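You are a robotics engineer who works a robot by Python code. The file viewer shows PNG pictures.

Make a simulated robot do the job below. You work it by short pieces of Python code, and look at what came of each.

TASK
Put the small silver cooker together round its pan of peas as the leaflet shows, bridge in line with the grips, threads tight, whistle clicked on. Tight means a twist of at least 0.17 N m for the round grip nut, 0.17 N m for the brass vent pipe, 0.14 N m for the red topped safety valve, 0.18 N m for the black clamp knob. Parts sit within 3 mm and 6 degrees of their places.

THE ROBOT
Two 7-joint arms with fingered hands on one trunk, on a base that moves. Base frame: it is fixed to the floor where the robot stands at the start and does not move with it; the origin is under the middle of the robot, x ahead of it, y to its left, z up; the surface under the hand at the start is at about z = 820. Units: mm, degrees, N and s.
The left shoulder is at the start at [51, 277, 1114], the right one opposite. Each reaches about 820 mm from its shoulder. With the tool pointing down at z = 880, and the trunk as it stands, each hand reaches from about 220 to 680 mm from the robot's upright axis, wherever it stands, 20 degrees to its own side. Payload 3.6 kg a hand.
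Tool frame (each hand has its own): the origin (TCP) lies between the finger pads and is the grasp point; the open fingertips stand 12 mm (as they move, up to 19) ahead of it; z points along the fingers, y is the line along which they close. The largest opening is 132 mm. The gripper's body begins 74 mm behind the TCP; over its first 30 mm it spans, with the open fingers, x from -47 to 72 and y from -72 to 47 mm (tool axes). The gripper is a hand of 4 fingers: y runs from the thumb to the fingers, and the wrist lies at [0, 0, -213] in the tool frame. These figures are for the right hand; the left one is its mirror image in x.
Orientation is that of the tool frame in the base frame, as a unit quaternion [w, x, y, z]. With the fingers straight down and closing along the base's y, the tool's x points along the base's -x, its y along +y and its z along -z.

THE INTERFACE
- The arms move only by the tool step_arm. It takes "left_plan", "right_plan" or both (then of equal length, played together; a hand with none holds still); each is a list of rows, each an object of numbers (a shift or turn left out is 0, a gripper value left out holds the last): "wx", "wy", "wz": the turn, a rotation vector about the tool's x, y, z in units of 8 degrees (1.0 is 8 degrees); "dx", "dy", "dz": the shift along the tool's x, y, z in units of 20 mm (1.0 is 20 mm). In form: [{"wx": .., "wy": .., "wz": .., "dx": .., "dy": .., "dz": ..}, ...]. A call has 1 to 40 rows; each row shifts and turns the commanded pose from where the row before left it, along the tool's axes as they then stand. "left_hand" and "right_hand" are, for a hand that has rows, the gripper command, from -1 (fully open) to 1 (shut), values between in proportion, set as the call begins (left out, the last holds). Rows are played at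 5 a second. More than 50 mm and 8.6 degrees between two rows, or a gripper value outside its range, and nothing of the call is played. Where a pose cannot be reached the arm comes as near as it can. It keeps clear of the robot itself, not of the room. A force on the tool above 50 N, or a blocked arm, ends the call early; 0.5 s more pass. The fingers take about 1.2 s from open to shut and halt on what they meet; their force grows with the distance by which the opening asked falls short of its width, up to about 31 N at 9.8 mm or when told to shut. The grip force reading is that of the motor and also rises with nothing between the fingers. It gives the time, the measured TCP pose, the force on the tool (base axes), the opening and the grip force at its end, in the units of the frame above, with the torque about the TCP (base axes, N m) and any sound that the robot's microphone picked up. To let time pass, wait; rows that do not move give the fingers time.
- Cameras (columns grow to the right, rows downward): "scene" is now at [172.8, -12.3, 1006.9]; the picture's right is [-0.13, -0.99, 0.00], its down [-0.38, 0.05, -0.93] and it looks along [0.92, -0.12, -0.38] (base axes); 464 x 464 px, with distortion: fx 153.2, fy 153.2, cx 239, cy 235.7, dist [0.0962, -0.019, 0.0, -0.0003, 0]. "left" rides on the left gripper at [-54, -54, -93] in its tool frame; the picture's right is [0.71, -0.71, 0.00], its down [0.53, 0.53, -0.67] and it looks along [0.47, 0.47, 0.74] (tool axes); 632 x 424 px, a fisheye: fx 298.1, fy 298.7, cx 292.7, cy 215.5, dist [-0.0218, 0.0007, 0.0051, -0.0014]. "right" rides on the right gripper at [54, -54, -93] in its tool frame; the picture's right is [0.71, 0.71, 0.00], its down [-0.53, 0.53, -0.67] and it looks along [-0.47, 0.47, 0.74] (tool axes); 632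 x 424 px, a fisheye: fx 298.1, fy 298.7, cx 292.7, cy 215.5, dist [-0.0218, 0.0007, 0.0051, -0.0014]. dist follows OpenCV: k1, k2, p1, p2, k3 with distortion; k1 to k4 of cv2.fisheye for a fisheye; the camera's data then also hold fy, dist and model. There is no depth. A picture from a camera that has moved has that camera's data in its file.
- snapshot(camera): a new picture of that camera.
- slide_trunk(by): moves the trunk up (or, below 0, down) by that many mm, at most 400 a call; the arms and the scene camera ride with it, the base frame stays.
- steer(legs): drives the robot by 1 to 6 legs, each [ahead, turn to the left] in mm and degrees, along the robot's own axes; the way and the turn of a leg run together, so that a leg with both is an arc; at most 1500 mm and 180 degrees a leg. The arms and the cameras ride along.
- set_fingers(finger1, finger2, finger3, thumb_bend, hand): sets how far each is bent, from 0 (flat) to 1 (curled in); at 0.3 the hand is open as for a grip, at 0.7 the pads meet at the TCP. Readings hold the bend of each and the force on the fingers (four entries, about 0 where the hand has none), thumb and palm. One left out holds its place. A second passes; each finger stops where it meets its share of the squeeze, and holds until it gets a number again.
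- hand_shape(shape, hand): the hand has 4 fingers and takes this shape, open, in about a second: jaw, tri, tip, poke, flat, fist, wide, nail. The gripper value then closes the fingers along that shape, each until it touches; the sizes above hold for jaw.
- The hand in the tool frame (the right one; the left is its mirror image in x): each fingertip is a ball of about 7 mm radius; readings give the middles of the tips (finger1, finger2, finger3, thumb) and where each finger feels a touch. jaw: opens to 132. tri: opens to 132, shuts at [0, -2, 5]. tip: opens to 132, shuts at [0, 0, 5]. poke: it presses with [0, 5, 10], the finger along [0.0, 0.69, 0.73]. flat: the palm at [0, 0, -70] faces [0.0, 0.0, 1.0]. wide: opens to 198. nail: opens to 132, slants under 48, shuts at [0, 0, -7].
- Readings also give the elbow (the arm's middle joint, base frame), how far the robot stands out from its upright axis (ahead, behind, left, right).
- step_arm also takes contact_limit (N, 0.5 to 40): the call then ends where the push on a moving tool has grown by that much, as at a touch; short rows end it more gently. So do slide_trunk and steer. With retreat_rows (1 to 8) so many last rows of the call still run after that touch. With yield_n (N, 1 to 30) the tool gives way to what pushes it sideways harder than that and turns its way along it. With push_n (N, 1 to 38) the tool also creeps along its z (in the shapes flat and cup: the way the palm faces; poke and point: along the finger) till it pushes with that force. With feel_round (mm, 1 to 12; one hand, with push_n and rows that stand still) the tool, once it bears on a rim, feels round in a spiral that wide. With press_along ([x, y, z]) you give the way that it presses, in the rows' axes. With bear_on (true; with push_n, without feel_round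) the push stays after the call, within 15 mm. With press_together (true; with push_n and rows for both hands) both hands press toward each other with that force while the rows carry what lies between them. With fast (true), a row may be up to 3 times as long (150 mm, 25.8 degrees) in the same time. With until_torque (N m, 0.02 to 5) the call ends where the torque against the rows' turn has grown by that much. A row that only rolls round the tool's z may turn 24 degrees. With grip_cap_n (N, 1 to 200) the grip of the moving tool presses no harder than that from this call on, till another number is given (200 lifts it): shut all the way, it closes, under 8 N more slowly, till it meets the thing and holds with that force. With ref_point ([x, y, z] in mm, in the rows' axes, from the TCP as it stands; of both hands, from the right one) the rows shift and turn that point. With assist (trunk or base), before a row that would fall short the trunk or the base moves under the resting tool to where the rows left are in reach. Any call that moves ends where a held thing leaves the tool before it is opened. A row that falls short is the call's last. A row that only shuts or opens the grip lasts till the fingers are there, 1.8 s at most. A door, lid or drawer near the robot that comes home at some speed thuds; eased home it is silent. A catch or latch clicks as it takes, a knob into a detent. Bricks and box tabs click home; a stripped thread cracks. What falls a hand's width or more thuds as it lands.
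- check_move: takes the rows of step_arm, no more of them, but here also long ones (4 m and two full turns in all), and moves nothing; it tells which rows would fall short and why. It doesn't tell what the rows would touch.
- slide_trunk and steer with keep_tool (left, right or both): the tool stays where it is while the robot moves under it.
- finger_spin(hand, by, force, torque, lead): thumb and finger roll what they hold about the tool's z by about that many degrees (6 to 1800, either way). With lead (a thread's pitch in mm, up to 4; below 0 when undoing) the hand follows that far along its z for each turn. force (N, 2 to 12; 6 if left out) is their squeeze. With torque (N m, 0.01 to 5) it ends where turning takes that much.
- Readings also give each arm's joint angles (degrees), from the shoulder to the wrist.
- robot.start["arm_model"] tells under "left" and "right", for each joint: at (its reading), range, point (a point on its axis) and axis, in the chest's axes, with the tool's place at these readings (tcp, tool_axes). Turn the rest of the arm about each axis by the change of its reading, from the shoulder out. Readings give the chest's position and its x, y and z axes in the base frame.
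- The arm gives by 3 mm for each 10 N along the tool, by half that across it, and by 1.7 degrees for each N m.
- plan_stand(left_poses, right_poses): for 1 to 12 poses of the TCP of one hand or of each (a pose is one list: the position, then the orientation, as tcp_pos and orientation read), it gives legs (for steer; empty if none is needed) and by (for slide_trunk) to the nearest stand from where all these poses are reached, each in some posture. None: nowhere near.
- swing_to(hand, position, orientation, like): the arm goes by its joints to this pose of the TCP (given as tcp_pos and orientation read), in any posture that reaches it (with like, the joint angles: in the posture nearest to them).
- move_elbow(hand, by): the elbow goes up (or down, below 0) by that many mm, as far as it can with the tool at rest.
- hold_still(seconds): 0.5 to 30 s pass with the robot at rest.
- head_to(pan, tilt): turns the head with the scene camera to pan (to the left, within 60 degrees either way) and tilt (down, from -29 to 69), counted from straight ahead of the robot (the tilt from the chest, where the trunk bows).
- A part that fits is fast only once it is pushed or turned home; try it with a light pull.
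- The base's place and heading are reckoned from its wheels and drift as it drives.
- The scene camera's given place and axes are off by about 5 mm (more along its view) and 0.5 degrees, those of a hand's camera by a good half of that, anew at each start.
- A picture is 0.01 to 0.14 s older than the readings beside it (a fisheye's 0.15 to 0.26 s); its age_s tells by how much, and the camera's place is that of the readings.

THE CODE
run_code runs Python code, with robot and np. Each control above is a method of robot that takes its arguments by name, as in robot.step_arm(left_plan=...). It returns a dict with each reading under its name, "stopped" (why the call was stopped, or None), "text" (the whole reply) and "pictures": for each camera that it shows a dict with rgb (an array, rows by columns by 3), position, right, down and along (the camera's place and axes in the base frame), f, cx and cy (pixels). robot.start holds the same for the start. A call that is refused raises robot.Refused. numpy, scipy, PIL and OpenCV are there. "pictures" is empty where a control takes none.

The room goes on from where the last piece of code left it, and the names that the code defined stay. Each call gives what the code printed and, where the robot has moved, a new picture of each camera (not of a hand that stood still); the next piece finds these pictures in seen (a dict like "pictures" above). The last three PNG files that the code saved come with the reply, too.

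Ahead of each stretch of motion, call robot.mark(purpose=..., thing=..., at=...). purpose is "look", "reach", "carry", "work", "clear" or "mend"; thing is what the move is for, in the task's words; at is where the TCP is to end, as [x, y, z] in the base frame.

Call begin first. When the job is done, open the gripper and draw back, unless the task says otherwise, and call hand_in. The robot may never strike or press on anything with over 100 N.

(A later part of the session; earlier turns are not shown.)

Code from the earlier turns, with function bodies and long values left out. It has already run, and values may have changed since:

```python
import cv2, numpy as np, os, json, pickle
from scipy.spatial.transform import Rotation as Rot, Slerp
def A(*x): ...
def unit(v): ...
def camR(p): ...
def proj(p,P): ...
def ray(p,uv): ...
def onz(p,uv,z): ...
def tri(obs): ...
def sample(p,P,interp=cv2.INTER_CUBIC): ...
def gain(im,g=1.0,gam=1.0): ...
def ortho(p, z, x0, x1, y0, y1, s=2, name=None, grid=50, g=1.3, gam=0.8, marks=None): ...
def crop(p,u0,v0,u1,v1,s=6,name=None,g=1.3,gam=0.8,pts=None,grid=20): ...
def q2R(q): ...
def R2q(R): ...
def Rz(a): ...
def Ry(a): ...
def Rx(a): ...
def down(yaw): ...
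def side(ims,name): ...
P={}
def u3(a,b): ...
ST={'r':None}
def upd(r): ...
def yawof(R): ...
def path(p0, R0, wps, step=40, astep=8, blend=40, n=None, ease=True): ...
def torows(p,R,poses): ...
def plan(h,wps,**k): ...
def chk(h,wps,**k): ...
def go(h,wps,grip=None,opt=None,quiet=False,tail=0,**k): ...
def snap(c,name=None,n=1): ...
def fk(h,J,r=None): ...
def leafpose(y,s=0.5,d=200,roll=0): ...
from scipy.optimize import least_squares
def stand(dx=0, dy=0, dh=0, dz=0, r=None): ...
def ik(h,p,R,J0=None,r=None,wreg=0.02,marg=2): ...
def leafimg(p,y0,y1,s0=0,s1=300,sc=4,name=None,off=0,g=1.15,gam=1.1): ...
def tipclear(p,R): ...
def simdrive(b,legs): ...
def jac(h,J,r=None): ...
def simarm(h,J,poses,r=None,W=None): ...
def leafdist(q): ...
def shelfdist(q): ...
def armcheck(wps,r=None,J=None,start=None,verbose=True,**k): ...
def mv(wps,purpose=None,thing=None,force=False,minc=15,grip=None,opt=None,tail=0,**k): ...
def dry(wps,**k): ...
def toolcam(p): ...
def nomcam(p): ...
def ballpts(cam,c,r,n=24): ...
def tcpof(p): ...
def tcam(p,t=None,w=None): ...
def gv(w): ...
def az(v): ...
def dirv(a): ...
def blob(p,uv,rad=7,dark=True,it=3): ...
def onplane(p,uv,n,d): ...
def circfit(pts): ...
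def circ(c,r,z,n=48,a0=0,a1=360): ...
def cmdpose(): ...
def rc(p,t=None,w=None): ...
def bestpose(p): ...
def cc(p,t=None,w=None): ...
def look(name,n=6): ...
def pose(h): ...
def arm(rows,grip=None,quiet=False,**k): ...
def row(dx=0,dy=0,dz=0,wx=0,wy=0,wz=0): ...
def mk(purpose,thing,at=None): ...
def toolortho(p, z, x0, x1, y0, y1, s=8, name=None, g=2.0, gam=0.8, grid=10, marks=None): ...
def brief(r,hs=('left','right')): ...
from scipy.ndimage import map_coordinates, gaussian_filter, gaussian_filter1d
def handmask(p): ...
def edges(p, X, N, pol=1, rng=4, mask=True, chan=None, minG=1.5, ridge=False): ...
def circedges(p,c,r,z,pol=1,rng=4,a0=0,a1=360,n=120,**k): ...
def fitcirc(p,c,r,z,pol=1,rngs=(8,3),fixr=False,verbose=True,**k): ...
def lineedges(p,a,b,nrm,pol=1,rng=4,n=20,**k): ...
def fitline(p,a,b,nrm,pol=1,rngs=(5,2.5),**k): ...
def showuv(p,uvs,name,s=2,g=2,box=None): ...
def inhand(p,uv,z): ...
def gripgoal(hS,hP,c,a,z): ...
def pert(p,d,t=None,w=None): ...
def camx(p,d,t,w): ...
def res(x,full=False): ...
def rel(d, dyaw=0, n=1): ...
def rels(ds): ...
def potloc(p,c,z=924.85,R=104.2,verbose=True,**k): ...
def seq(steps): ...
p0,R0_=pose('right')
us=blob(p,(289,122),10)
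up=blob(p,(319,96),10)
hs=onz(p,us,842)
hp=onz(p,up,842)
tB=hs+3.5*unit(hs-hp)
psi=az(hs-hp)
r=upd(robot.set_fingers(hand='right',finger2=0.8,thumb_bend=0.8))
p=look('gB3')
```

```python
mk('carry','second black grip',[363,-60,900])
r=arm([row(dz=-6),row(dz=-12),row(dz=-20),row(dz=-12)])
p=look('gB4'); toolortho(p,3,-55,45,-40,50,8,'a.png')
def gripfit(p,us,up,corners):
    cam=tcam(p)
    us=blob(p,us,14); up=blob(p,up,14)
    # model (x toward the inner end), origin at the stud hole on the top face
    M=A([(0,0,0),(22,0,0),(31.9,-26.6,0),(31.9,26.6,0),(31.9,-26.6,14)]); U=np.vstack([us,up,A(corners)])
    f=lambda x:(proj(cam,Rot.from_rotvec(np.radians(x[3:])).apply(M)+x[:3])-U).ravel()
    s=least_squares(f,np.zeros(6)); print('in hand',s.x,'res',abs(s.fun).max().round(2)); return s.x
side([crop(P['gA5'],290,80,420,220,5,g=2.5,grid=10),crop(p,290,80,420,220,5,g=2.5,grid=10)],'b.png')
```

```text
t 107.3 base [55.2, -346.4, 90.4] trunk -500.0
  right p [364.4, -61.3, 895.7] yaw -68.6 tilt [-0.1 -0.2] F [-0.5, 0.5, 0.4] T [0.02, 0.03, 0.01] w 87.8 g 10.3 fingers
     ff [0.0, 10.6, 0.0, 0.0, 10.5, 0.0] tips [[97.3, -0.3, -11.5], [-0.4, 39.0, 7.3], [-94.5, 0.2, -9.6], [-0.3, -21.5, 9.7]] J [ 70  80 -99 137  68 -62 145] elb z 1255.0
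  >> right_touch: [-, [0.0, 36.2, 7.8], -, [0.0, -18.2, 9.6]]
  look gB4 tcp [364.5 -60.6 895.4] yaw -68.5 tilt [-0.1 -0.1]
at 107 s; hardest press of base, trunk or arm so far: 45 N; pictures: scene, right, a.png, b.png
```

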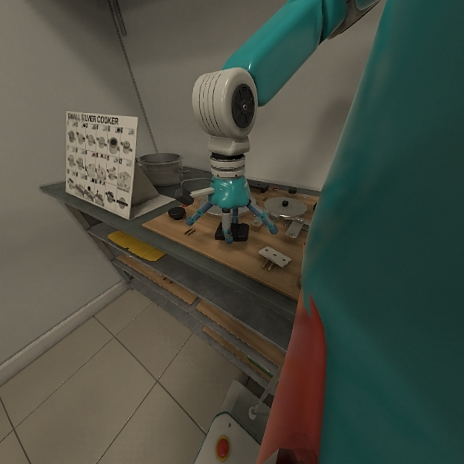

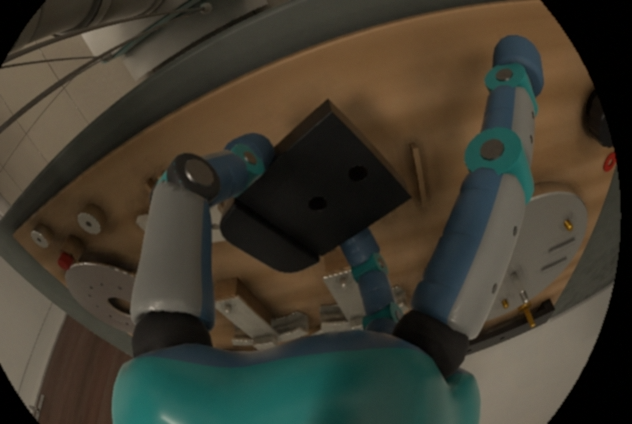

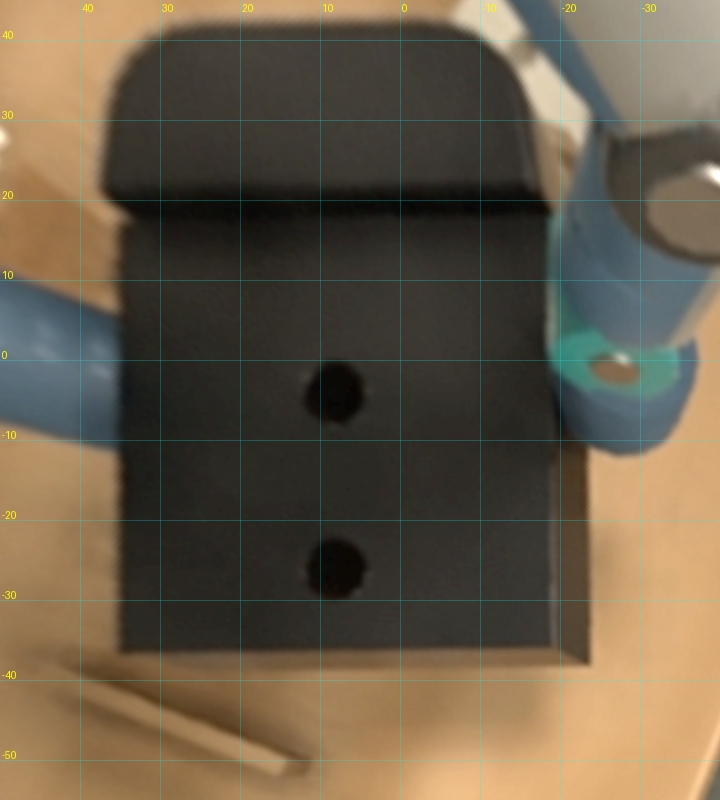

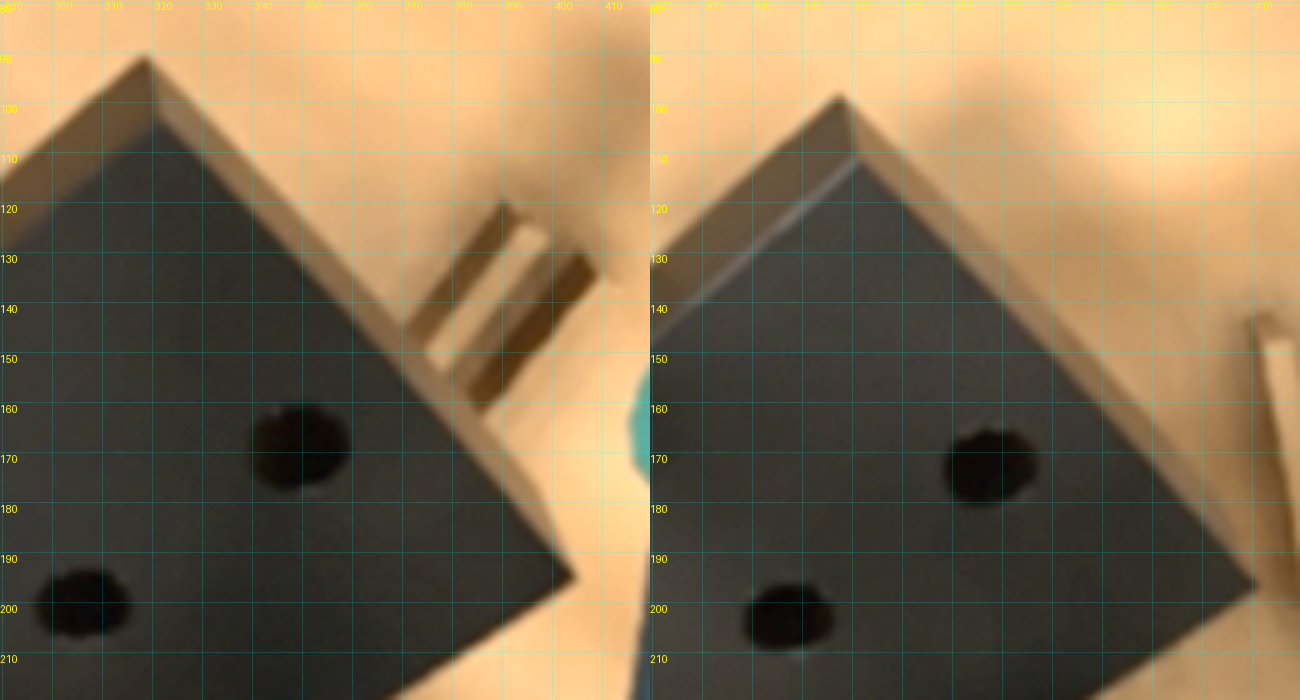

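```python
r=mv([(A(400,-55,950),down(-70)),(A(560,-60,1000),down(-80)),(A(672,-80,1000),down(-87))],'carry','second black grip',blend=80)
if r:
    mk('carry','second black grip',[675,390,1000])
    r=upd(robot.steer(legs=[[470,0]])); brief(r,'right')
    p=look('nB1'); c=potloc(p,(669.8,537.5)); ortho(p,886,600,750,330,480,6,'a.png',g=2.2,grid=10)
```

```text
clear: shelf 94 leaflet arm 285 hand 240 | elbow z 1267..1333 end [ 627. -339. 1334.] J [  75.  119. -102.  106.  105.  -64.   83.] err 0.0
t 110.2 base [55.2, -346.4, 90.4] trunk -500.0
  right p [671.6, -78.4, 1000.4] yaw -86.8 tilt [0.4 0.1] F [-0.3, 0.6, -0.7] T [0.03, -0.04, 0.0] w 87.8 g 10.4 fingers
     ff [0.0, 10.5, 0.0, 0.0, 10.5, 0.1] tips [[97.3, -0.3, -11.5], [-0.4, 39.0, 7.3], [-94.5, 0.2, -9.6], [-0.3, -21.5, 9.7]] J [  76  120 -102  106  104  -64   84] elb z 1335.1
  >> right_touch: [-, [0.7, 35.6, 6.7], -, [-0.1, -17.7, 8.8]]
t 113.5 base [47.7, 118.2, 90.8] trunk -501.0
  right p [663.6, 393.3, 999.8] yaw -86.3 tilt [-0.1 -0.2] F [0.0, -0.4, 0.1] T [0.0, 0.0, -0.01] w 87.8 g 10.2 fingers
     ff [0.0, 10.7, 0.1, 0.0, 10.4, 0.1] tips [[97.3, -0.3, -11.5], [-0.4, 39.0, 7.3], [-93.5, -0.2, -9.7], [-0.3, -21.5, 9.7]] J [  76  119 -102  106  105  -64   84] elb z 1336.8
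  >> right_touch: [-, [0.4, 36.4, 7.1], -, [-0.1, -18.5, 8.9]]
  look nB1 tcp [664.  394.1 999.5] yaw -86.3 tilt [-0.1 -0.2]
  pot centre [658.51 539.42 104.12] z 932.5 n 16 rms 0.20
at 114 s; hardest press of base, trunk or arm so far: 45 N; pictures: scene, right, left, a.png
```

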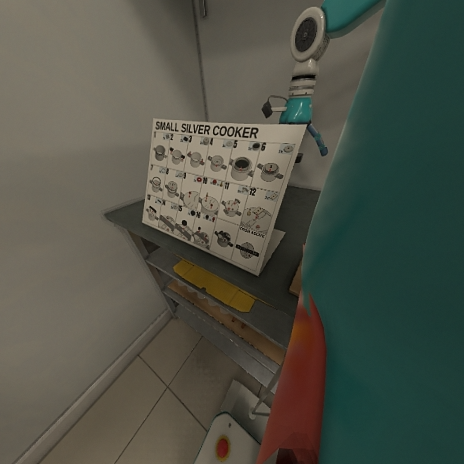

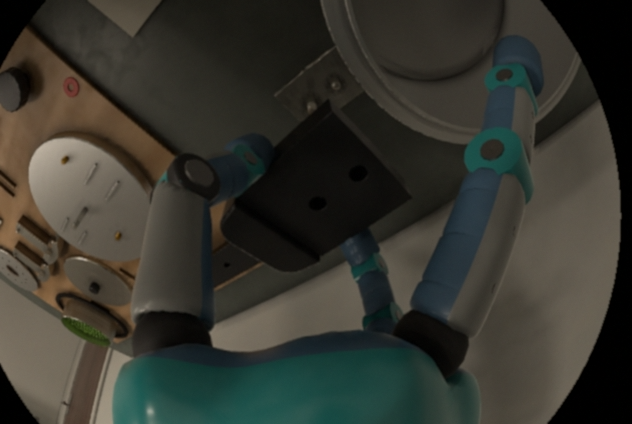

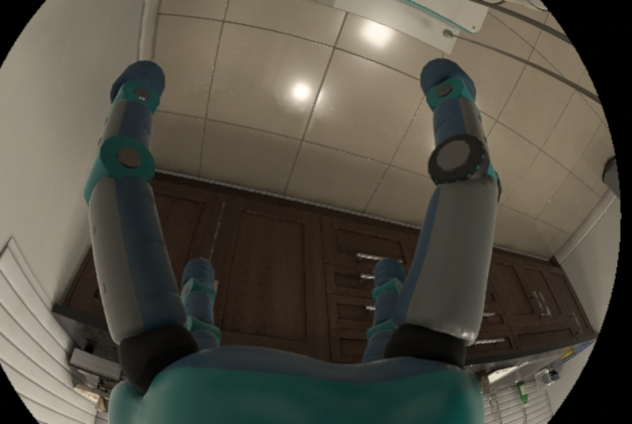

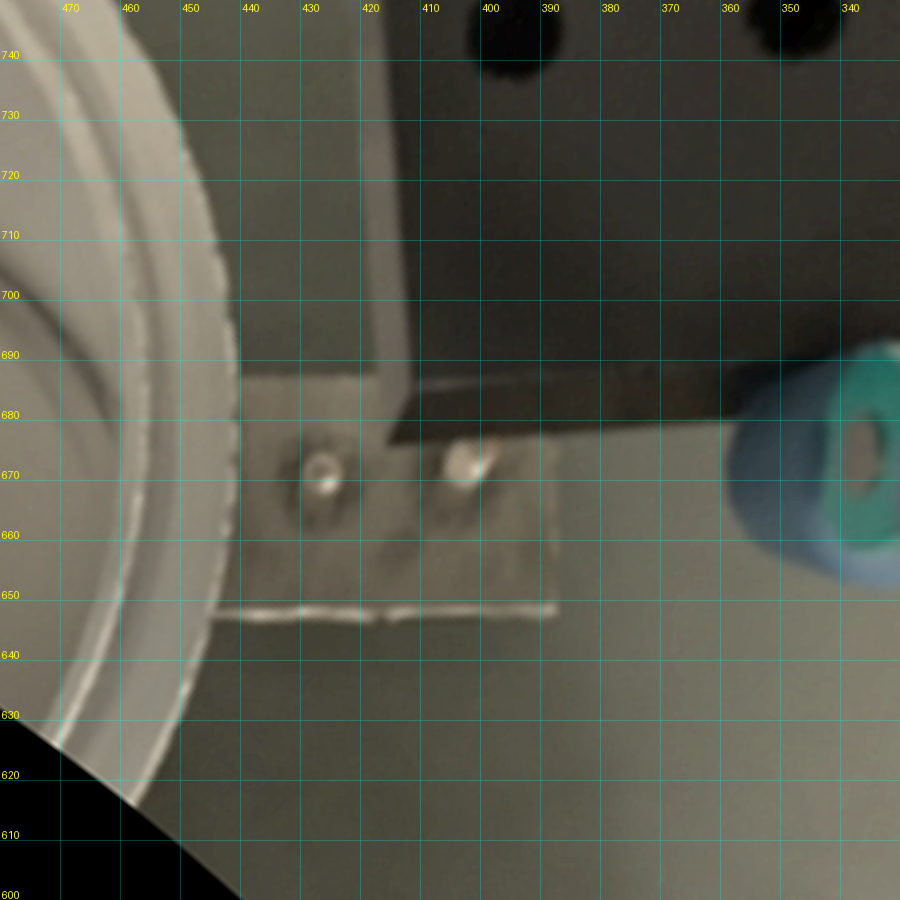

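```python
h8=r'''
def coarse(p,c,R,z,pol=1,span=20,step=1.5,w=1.5,chan=None,mask=None):
    g=p['rgb'].astype(float); g=gaussian_filter(g.mean(2) if chan is None else g@A(chan),.8); M=handmask(p) if mask is None else mask
    o=np.arange(-span,span+.01,step); C=np.stack(np.meshgrid(o+c[0],o+c[1],indexing='ij'),-1).reshape(-1,2)
    t=np.linspace(0,2*np.pi,90,endpoint=False); u=np.stack([np.cos(t),np.sin(t)],1); vals=[]; ok=True
    for rr in (R-w,R+w):
        X=C[:,None,:]+rr*u[None]; uv=proj(p,np.concatenate([X,np.full(X.shape[:2]+(1,),float(z))],-1))
        inside=(uv[...,0]>1)&(uv[...,0]<630)&(uv[...,1]>1)&(uv[...,1]<422); U=np.clip(uv[...,0],0,631); W=np.clip(uv[...,1],0,423)
        ok=ok&inside&~M[W.astype(int),U.astype(int)]; vals.append(map_coordinates(g,[W,U],order=1))
    d=(vals[0]-vals[1]); d=np.abs(d) if pol==0 else pol*d
    sc=(np.clip(d,-15,15)*ok).sum(1); return C[np.argmax(sc)]
def ringloc(p,c,z,R,pol=1,span=20,verbose=True,fixz=False,**k):
    if span: c=coarse(p,c,R,z,pol,span,chan=k.get('chan'))
    c,r_,uv=fitcirc(p,c,R,z,pol,rngs=(6,3,2),verbose=False,fixr=fixz,**k)
    z2=z if fixz else p['position'][2]-(p['position'][2]-z)*R/r_; X=onz(p,uv,z2); cf,e=circfit(X)
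    if fixz: cf=A(c[0],c[1],R)
    if verbose: print('  ring centre',cf.round(2),'z %.1f'%z2,'n',len(uv),'rms %.2f'%e)
    ST['uv']=uv
    return A(cf[0],cf[1],z2)
def potloc(p,c,**k): return ringloc(p,c,924.85,104.2,**k)
def inhand(p,uv,z): return onplane(tcam(p),A(uv),(0,0,1),z)
def seq(steps):
    p,R=pose('right'); o=[]; q=p.copy(); Q=R.copy()
    for s in steps:
        q=q+A(s[:3]); Q=Rz(s[3] if len(s)>3 else 0)@Q; o.append((q.copy(),Q.copy()))
    return torows(p,R,o)
'''
open('h8.py','w').write(h8); exec(h8)
p=cc(P['nB1']); c=potloc(p,(666,543))
a1,b1,_=fitline(p,(647.3,442,c[2]-40),(647.8,392,c[2]-40),(-1,0,0),pol=1,rngs=(3,2),ridge=True); a2,b2,_=fitline(p,(687.3,438,c[2]-39.1),(687.3,421,c[2]-39.1),(1,0,0),pol=1,rngs=(3,2),n=10)
print(a1,b1,az(a1-b1),a2,b2, 'axis',az(c-A((a1[0]+a2[0])/2+.3,425,0)))
for z in (896.5,): print('pin',onz(p,blob(p,(336,85),5,dark=False),z+c[2]-924.85)-c)
```

```text
ring centre [665.48 545.24 104.16] z 925.1 n 40 rms 0.15
[647.69 442.   885.1 ] [649.81 392.   885.1 ] 92.43111791794945 [687.17 438.   886.  ] [687.41 421.   886.  ] axis 91.07331870723822
pin [   1.07 -119.04  -28.35]
at 114 s; hardest press of base, trunk or arm so far: 45 N; pictures: none, as the robot has not moved
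```

```python
def gdiff(name,c0,a,zt,g1,g2):
    p=look(name); c=potloc(p,c0,span=6); us=blob(p,g1,14); up=blob(p,g2,14); hS,hP=inhand(p,us,zt),inhand(p,up,zt)
    hw=p['tp']+p['tR']@hS; d=c+140.07*dirv(a)-hw; da=(a-az(p['tR']@(hS-hP))+180)%360-180; print('  diff',d,'turn %.1f'%da,hS,np.linalg.norm(hS-hP).round(2)); return d,da,p
us=blob(p,(318,203),14); up=blob(p,(358,174),14); hS,hP=inhand(p,us,2.7),inhand(p,up,2.7); print(hS,hP)
t,R=gripgoal(hS,hP,c,-89.0,931); print(t,yawof(R))
r=mv([(t+A(0,0,30),R),(t,R)],'carry','second black grip',step=20,blend=10)
d,da,p=gdiff('nB2',c,-89.0,2.7,(318,203),(358,174))
```

```text
[4.38 7.78 2.7 ] [26.41  7.72  2.7 ]
[660.21 400.76 931.  ] -89.15241558370464
clear: shelf 94 leaflet arm 100 hand 71 | elbow z 1320..1333 end [ 630.  173. 1320.] J [  71.  111. -108.  103.  103.  -51.   89.] err 0.0
t 115.0 base [47.7, 118.0, 90.8] trunk -501.0
  right p [661.7, 400.8, 930.8] yaw -89.0 tilt [-0.1  0.1] F [0.4, -1.1, 0.2] T [0.0, -0.02, -0.01] w 87.8 g 10.6 fingers
     ff [0.1, 10.5, 0.0, 0.1, 10.5, 0.0] tips [[97.3, -0.3, -11.5], [-0.4, 39.0, 7.3], [-93.5, -0.2, -9.7], [-0.3, -21.5, 9.7]] J [  69  112 -107  103  104  -51   88] elb z 1318.5
  >> right_touch: [-, [-0.1, 36.4, 6.8], -, [0.1, -18.5, 9.2]]
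  look nB2 tcp [661.6 400.6 930.9] yaw -89.0 tilt [-0.1  0.1]
  ring centre [654.06 549.38 104.58] z 928.0 n 19 rms 0.29
  diff [-12.84   4.28  -0.17] turn -0.1 [4.36 7.87 2.7 ] 22.04
at 115 s; hardest press of base, trunk or arm so far: 45 N; pictures: scene, right
```

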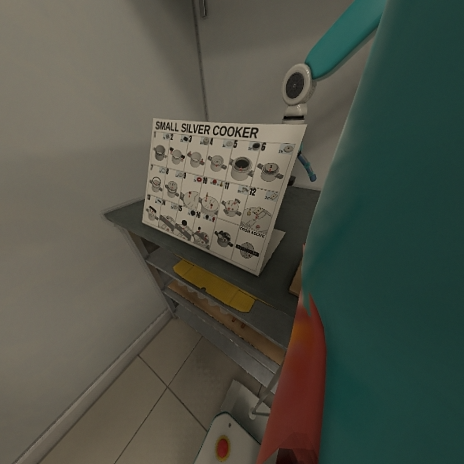

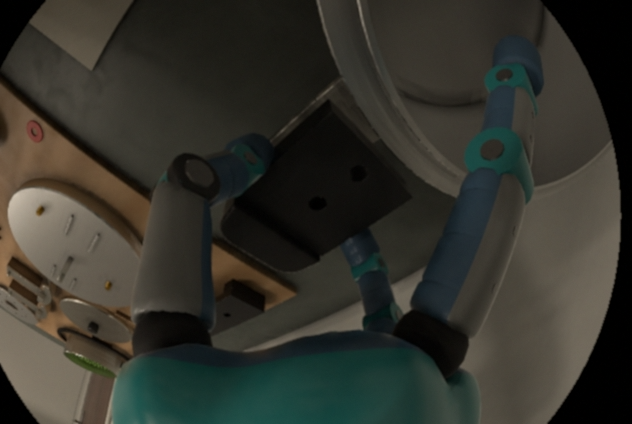

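```python
h9=r'''
def handmask(p):
    im=cv2.GaussianBlur(p['rgb'],(0,0),1).astype(float)+1; r,g,b=im[...,0],im[...,1],im[...,2]
    m=((b>r*1.12)&(b-r>4))|(g>r*1.45)
    m=cv2.morphologyEx(m.astype(np.uint8),cv2.MORPH_OPEN,np.ones((3,3),np.uint8))
    m=cv2.dilate(m,np.ones((7,7),np.uint8)); m[335:]=1
    cam=tcam(p)
    for t,u in zip(p['st']['right_fingertips'],([1,0,0],[0,1,0],[-1,0,0],[0,-1,0])):
        t=A(t); u=A(u); rr=t@u
        pip=u*np.interp(rr,[7,30,49,73,97],[37,48,56,60,65])+A(0,0,np.interp(rr,[7,30,49,73,97],[-36,-36,-37,-38,-45]))
        ch=[u*33+A(0,0,-80),pip,t+(pip-t)*.42,t]
        for a,b2 in zip(ch[:-1],ch[1:]):
            for s in np.linspace(0,1,10):
                X=a+(b2-a)*s; uv=proj(cam,X); cv2.circle(m,(int(uv[0]),int(uv[1])),int(298*10.5/np.linalg.norm(X-cam['position'])),1,-1)
    U,W=np.meshgrid(np.arange(632),np.arange(424)); m[np.hypot(U-292.7,W-215.5)>322]=1
    return m>0
def potloc(p,c,span=20,**k):
    if span>8: c=coarse(p,c,104.2,924.85,1,span)
    cc_,r_,uv=fitcirc(p,c,104.2,924.85,0,rngs=(5,3,2),verbose=False,**k); z=924.85
    z2=p['position'][2]-(p['position'][2]-z)*104.2/r_; X=onz(p,uv,z2); cf,e=circfit(X); ST['uv']=uv
    print('  pot centre',cf.round(2),'z %.1f'%z2,'n',len(uv),'rms %.2f'%e); return A(cf[0],cf[1],z2)
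'''
open('h9.py','w').write(h9); exec(h9)
p=cc(P['nB2']); c2=potloc(p,c,span=0)
q=dict(p); q['rgb']=(p['rgb']*(1-.4*handmask(p)[...,None])).astype(np.uint8); showuv(q,[ST['uv']],'a.png',g=2.2)
hS=A(4.36,7.87,2.7); hw=p['tp']+p['tR']@hS; d=c2+140.07*dirv(-89)-hw; print(d)
```

```text
pot centre [667.13 546.41 104.23] z 918.4 n 23 rms 0.42
[ 0.23  1.31 -9.76]
at 115 s; hardest press of base, trunk or arm so far: 45 N; pictures: a.png
```

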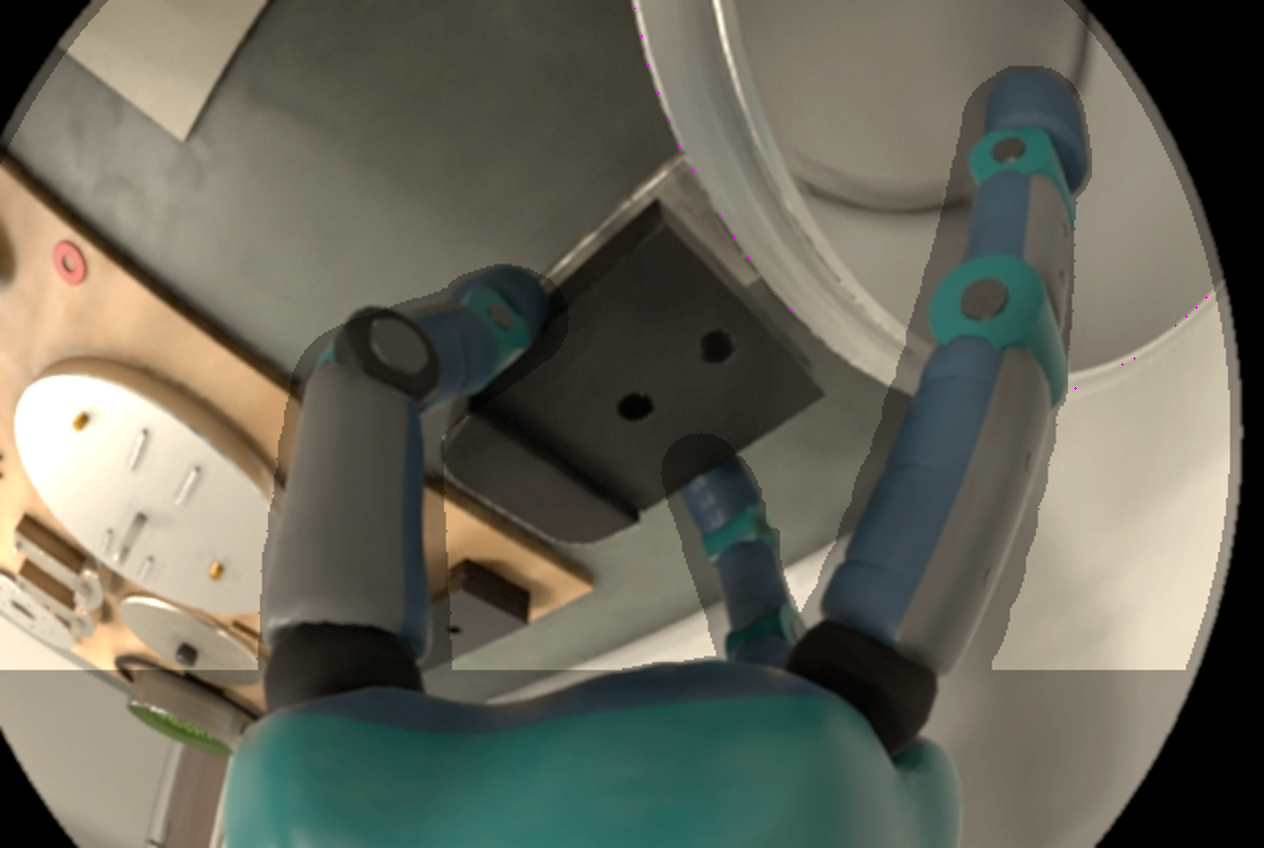

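```python
def potloc(p,c,span=20,z=924.85,a0=0,a1=360,free=False):
    if span>8: c=coarse(p,c,104.2,z,1,span)
    c,r_,uv=fitcirc(p,c,104.2,z,1,rngs=(6,3,2),verbose=False,fixr=True,a0=a0,a1=a1); X=onz(p,uv,z); cf,e=circfit(X); ST['uv']=uv
    print('  pot centre',c.round(2),'free fit',cf.round(2),'n',len(uv),'rms %.2f'%e); return A(c[0],c[1],z)
c2=potloc(p,c,span=0,a0=225,a1=315); d=c2+140.07*dirv(-89)-hw; print(d)
print((onz(p,A([(310,106),(330,85)]),882)-c2)@dirv(1),(onz(p,A([(377.5,141)]),885.7)-c2)@dirv(1))
```

```text
pot centre [665.23 546.86] free fit [665.71 553.18 110.29] n 75 rms 0.19
[-1.67  1.75 -3.36]
[-17.81 -19.27] [20.57]
at 115 s; hardest press of base, trunk or arm so far: 45 N; pictures: none, as the robot has not moved
```

```python
mk('carry','second black grip',[660,402,900])
r=arm(seq([(-1.6,1.2,-1.5)]+[(0,0,-2)]*5+[(0,0,-3)]*8),contact_limit=3)
p=look('nB3'); c2=potloc(p,c,span=0,a0=225,a1=315); us=blob(p,(318,203),14); hS=inhand(p,us,2.7); print(c2+140.07*dirv(-89)-p['tp']-p['tR']@hS,hS)
```

```text
t 116.6 base [47.7, 118.0, 90.8] trunk -501.0
  right p [657.8, 403.5, 925.7] yaw -89.0 tilt [-0.1  0.1] F [-0.7, -0.2, 2.0] T [-0.02, -0.01, -0.01] w 87.8 g 10.7 fingers
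     ff [0.0, 10.8, 0.1, 0.0, 10.9, 0.0] tips [[97.3, -0.3, -11.5], [0.3, 40.3, 7.1], [-93.5, -0.2, -9.7], [-0.3, -21.5, 9.7]] J [  69  110 -107  103  103  -50   89] elb z 1319.3
  >> right_touch: [-, [0.1, 36.2, 7.0], -, [-0.1, -17.5, 9.3]]
  >> stopped in row 6 (right hand): the force on the tool changed by as much as was asked; the commanded pose now lies on the row's line, as far along as the tool got
  look nB3 tcp [658.1 403.9 925.5] yaw -89.0 tilt [-0.1  0.2]
  pot centre [665.77 546.88] free fit [666.22 550.55 107.75] n 75 rms 0.12
[ 2.01 -1.3   2.04] [4.11 8.17 2.7 ]
at 117 s; hardest press of base, trunk or arm so far: 45 N; pictures: scene, right
```

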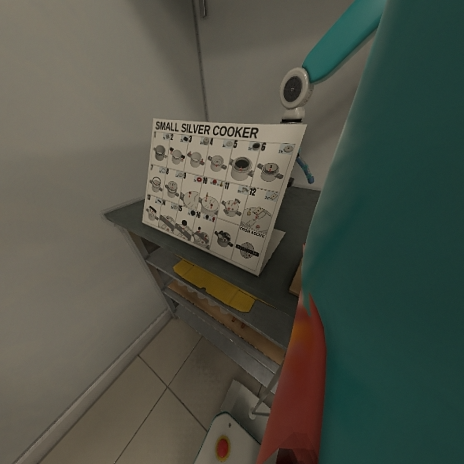

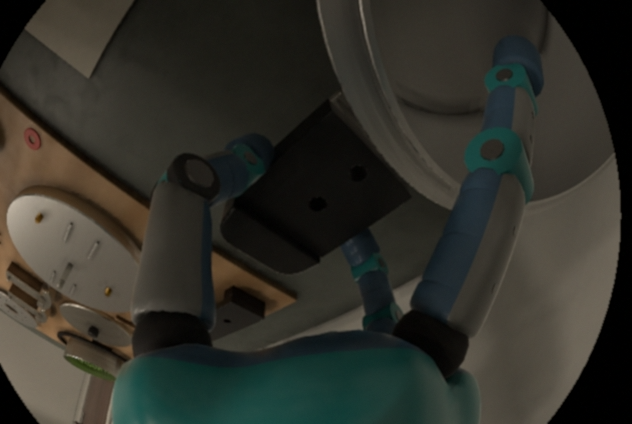

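```python
def cmdpose():
    t=robot.check_move(right_plan=[dict(dx=0.)])['text']; l=[x for x in t.split('\n') if 'fingertips' in x][0]
    T=A(json.loads(l[l.index('[['):])); f=A(ST['r']['right_fingertips']); R=pose('right')[1]
    return (T-f@R.T).mean(0)
print('cmd',cmdpose(),'meas',pose('right')[0])
r=arm(seq([(1.8,-1.6,2),(0,0,0),(0,0,0)]))
p=look('nB4'); c2=potloc(p,c,span=0,a0=225,a1=315); us=blob(p,(318,203),14); hS=inhand(p,us,2.7); print(c2+140.07*dirv(-89)-p['tp']-p['tR']@hS,hS)
print('cmd',cmdpose())
```

```text
cmd [659.19 402.23 924.9 ] meas [658.1  403.87 925.51]
t 117.2 base [47.7, 118.0, 90.8] trunk -501.0
  right p [660.2, 401.9, 926.5] yaw -89.0 tilt [-0.1  0.1] F [-0.1, -0.3, -0.3] T [-0.01, -0.03, 0.02] w 87.8 g 10.4 fingers
     ff [0.1, 10.7, 0.0, 0.1, 10.6, 0.0] tips [[97.3, -0.3, -11.5], [0.3, 40.3, 7.1], [-93.5, -0.2, -9.7], [-0.3, -21.5, 9.7]] J [  69  111 -107  103  103  -50   88] elb z 1319.1
  >> left_mean force: [-0.34, -0.02, 0.14]
  >> right_mean force: [-0.08, 0.34, -0.33]
  >> right_touch: [-, [0.0, 35.5, 8.0], -, [-0.3, -18.0, 9.2]]
  look nB4 tcp [659.6 401.6 926.3] yaw -89.0 tilt [-0.1  0.1]
  pot centre [665.35 546.95] free fit [665.66 549.98 107.12] n 74 rms 0.16
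[0.18 0.84 1.23] [4.32 8.04 2.7 ]
cmd [660.94 400.73 926.91]
at 117 s; hardest press of base, trunk or arm so far: 45 N; pictures: scene
```

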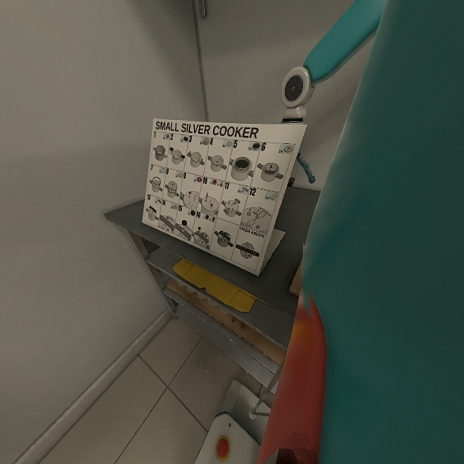

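```python
r=arm(seq([(0.1,0.3,-2)]+[(0,0,-2)]*2+[(0,0,-3)]*8),contact_limit=4)
p=look('nB5'); crop(p,200,20,480,300,3,'a.png',g=2.4,grid=0)
```

```text
t 120.0 base [47.7, 118.0, 90.8] trunk -501.0
  right p [661.3, 401.9, 901.5] yaw -89.0 tilt [-0.1  0.1] F [-1.2, -0.9, 2.2] T [-0.03, 0.0, 0.04] w 87.7 g 10.9 fingers
     ff [0.1, 10.5, 0.0, 0.0, 11.4, 0.0] tips [[97.3, -0.3, -11.5], [0.3, 40.3, 7.1], [-93.5, -0.2, -9.7], [-0.3, -21.5, 9.7]] J [  66  108 -108  101  104  -46   88] elb z 1312.7
  >> right_touch: [-, [-0.5, 35.8, 7.4], -, [0.2, -18.4, 9.2]]
  >> stopped in row 11 (right hand): the force on the tool changed by as much as was asked; the commanded pose now lies on the row's line, as far along as the tool got
  look nB5 tcp [661.2 401.7 901.2] yaw -89.1 tilt [-0.1  0.1]
at 120 s; hardest press of base, trunk or arm so far: 45 N; pictures: scene, right, a.png
```

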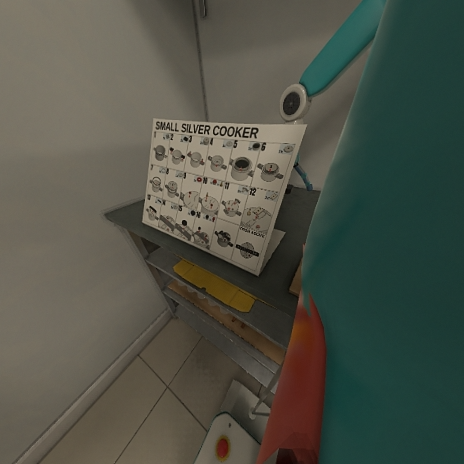

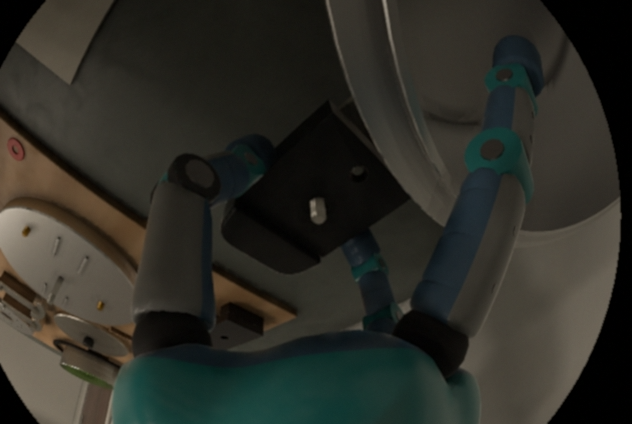

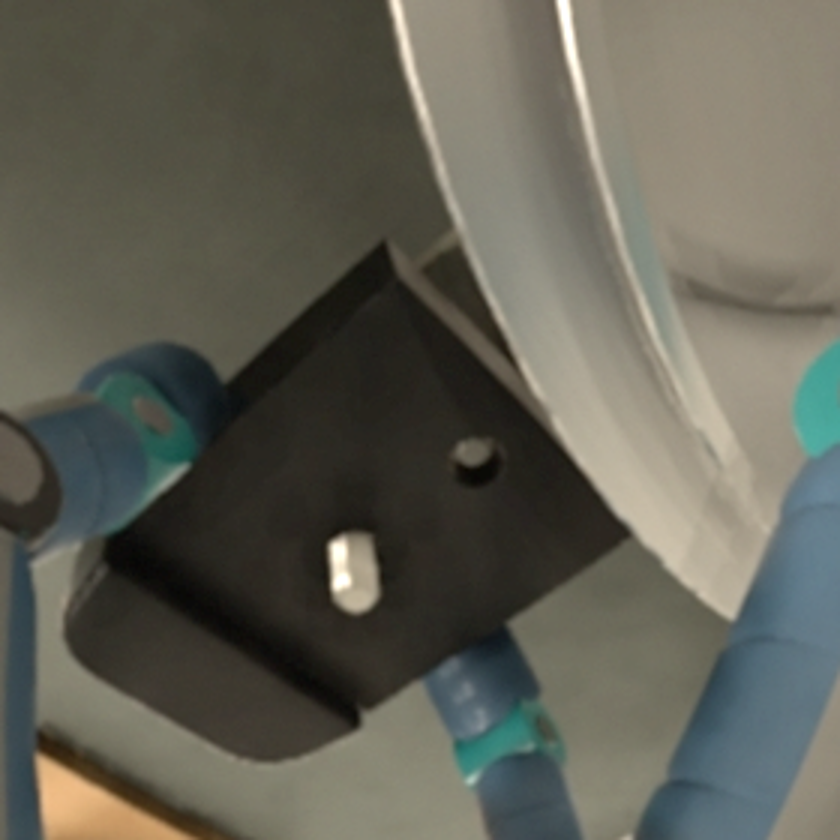

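```python
mk('clear','second black grip',[661,402,1000])
r=upd(robot.set_fingers(hand='right',finger2=0.45,thumb_bend=0.5)); print(r['right_fingertips'],r['right_finger forces'])
p0,R0_=pose('right')
r=mv([(p0+A(0,0,60),None),(A(655,415,1000),down(-60)),(A(640,450,1005),down(0))],'clear','second black grip',blend=30)
p=look('pot4'); c=potloc(p,(665.5,546)); ortho(p,897,540,800,330,740,2.5,'b.png',g=2,grid=50)
mk('reach','round grip nut',[650,-250,1005])
r=upd(robot.steer(legs=[[-700,0]])); brief(r,'right')
p=look('b2')
r=upd(robot.hand_shape(shape='tip',hand='right'))
r=mv([(A(470,-250,990),down(5)),(A(350,-262,930),down(15))],'reach','round grip nut',blend=80,grip=gv(50))
if r: p=look('n1a'); ortho(p,841,280,480,-380,-140,5,'a.png',g=2,grid=20)
```

```text
[[97.3, -0.3, -11.5], [0.4, 48.1, 5.5], [-98.4, 0.3, -12.3], [0.0, -40.0, 5.9]] [0.0, 0.0, 0.0, 0.0, 0.1, 0.0]
clear: shelf 97 leaflet arm 96 hand 40 | elbow z 1316..1330 end [ 628.  182. 1326.] J [ 77. 110. -98. 102. 105. -67.   3.] err 0.0
t 124.9 base [47.7, 118.0, 90.8] trunk -501.0
  right p [640.2, 448.4, 1007.7] yaw -0.5 tilt [-0.  -0.2] F [-0.5, 0.0, -0.7] T [0.01, 0.03, 0.02] w 92.6 g 0.1 fingers
     ff [0.0, 0.0, 0.0, 0.0, 0.0, 0.0] tips [[97.3, -0.3, -11.5], [0.4, 48.1, 5.5], [-98.4, 0.3, -12.3], [0.0, -40.0, 5.9]] J [ 72 111 -93 102 105 -67   4] elb z 1326.3
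  look pot4 tcp [ 640.1  448.4 1006.9] yaw -0.4 tilt [ 0.1 -0.3]
  pot centre [667.74 543.89] free fit [667.74 543.88 104.22] n 80 rms 0.22
t 129.2 base [64.8, -575.0, 91.7] trunk -501.0
  right p [647.2, -235.0, 1006.1] yaw 0.5 tilt [ 0.1 -0.5] F [-0.2, 1.0, -0.6] T [-0.03, -0.01, 0.01] w 92.6 g 0.1 fingers
     ff [0.0, 0.0, 0.1, 0.1, 0.1, 0.0] tips [[97.3, -0.3, -11.5], [0.4, 48.1, 5.5], [-98.4, 0.3, -12.3], [0.0, -40.0, 5.9]] J [ 72 111 -93 102 105 -67   4] elb z 1326.1
  look b2 tcp [ 647.5 -235.2 1006.2] yaw 0.4 tilt [ 0.1 -0.4]
clear: shelf 102 leaflet arm 473 hand 452 | elbow z 1260..1325 end [ 599. -350. 1261.] J [ 72.  79. -92. 136.  75. -67.  62.] err 0.0
t 132.4 base [64.8, -574.9, 91.7] trunk -501.0
  right p [349.9, -263.4, 928.4] yaw 14.9 tilt [0.3 0.2] F [-0.2, 0.1, -0.7] T [-0.03, -0.02, -0.02] w 50.3 g 0.0 tip
     ff [0.1, 0.1, 0.0, 0.0, 0.0, 0.0] tips [[93.8, -0.6, -6.9], [-0.4, 29.1, 4.3], [-94.4, 0.6, -8.8], [0.1, -31.3, 5.0]] J [ 72  79 -91 137  75 -68  62] elb z 1256.4
  look n1a tcp [ 349.7 -262.9  928.1] yaw 14.9 tilt [0.3 0.1]
at 132 s; hardest press of base, trunk or arm so far: 45 N; pictures: scene, right, left, b.png, a.png
```

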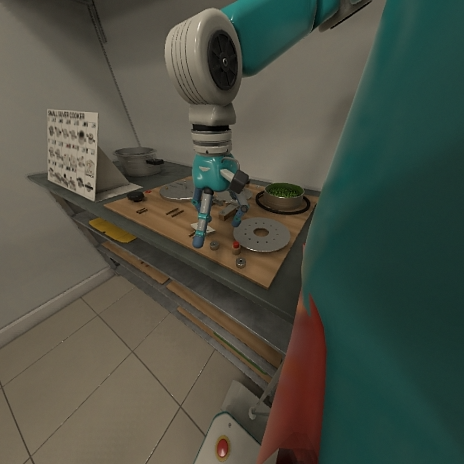

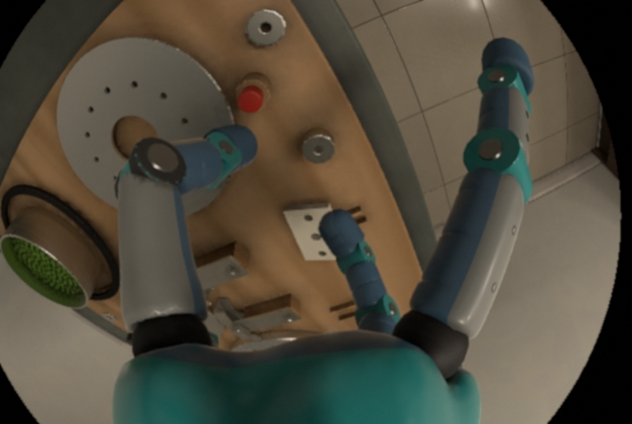

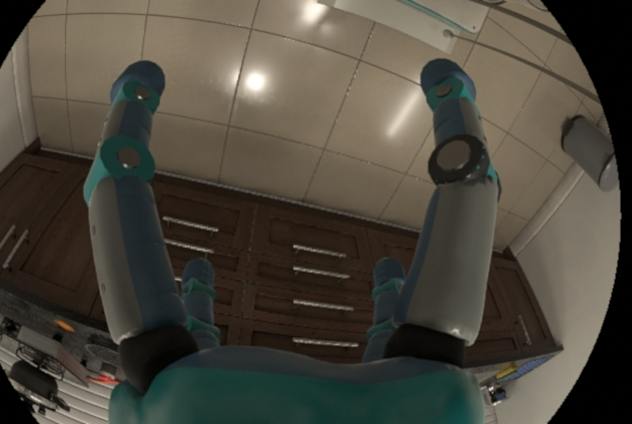

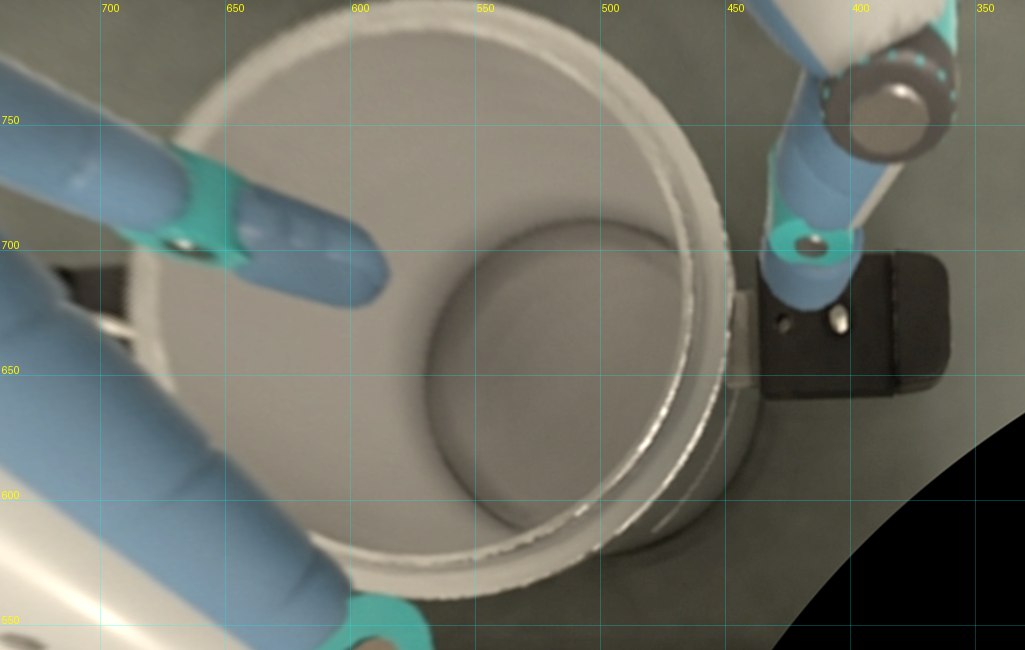

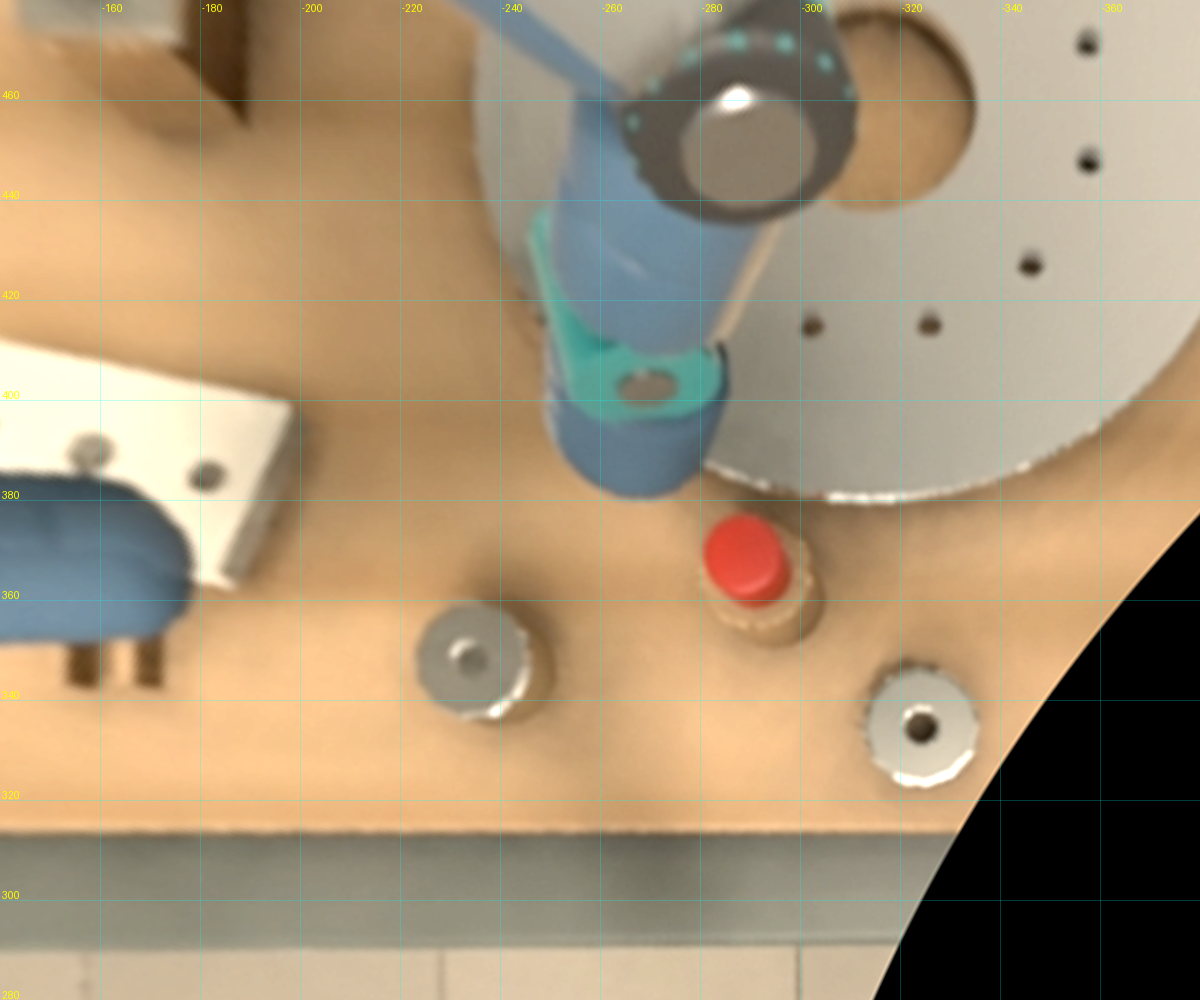

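```python
r=mv([(A(348,-236,885),down(15)),(A(348,-234.5,860),None)],'reach','round grip nut',grip=gv(42),step=25,blend=15)
p=look('n1b'); q=cc(P['n1a'])
side([crop(q,290,120,345,175,10,g=2,grid=10),crop(p,270,120,350,210,7,g=2,grid=10)],'a.png')
crop(cc(P['b2']),100,0,420,200,4,'b.png',g=2,grid=0)
```

```text
clear: shelf 175 leaflet arm 467 hand 439 | elbow z 1215..1252 end [ 583. -327. 1215.] J [ 66.  70. -94. 125.  69. -62.  60.] err 0.0
t 133.9 base [64.8, -574.9, 91.7] trunk -501.0
  right p [347.4, -232.8, 860.6] yaw 15.2 tilt [-0.2 -0. ] F [-0.1, 0.1, -0.2] T [0.01, 0.01, 0.01] w 42.3 g 0.1 tip
     ff [0.0, 0.0, 0.1, 0.0, 0.0, 0.0] tips [[93.8, -0.6, -6.9], [0.8, 26.9, 4.8], [-96.2, -0.7, -9.3], [-0.3, -26.4, 4.9]] J [ 65  70 -94 124  68 -62  60] elb z 1219.6
  look n1b tcp [ 346.9 -232.4  860.4] yaw 15.1 tilt [-0.2 -0. ]
at 134 s; hardest press of base, trunk or arm so far: 45 N; pictures: scene, right, a.png, b.png
```

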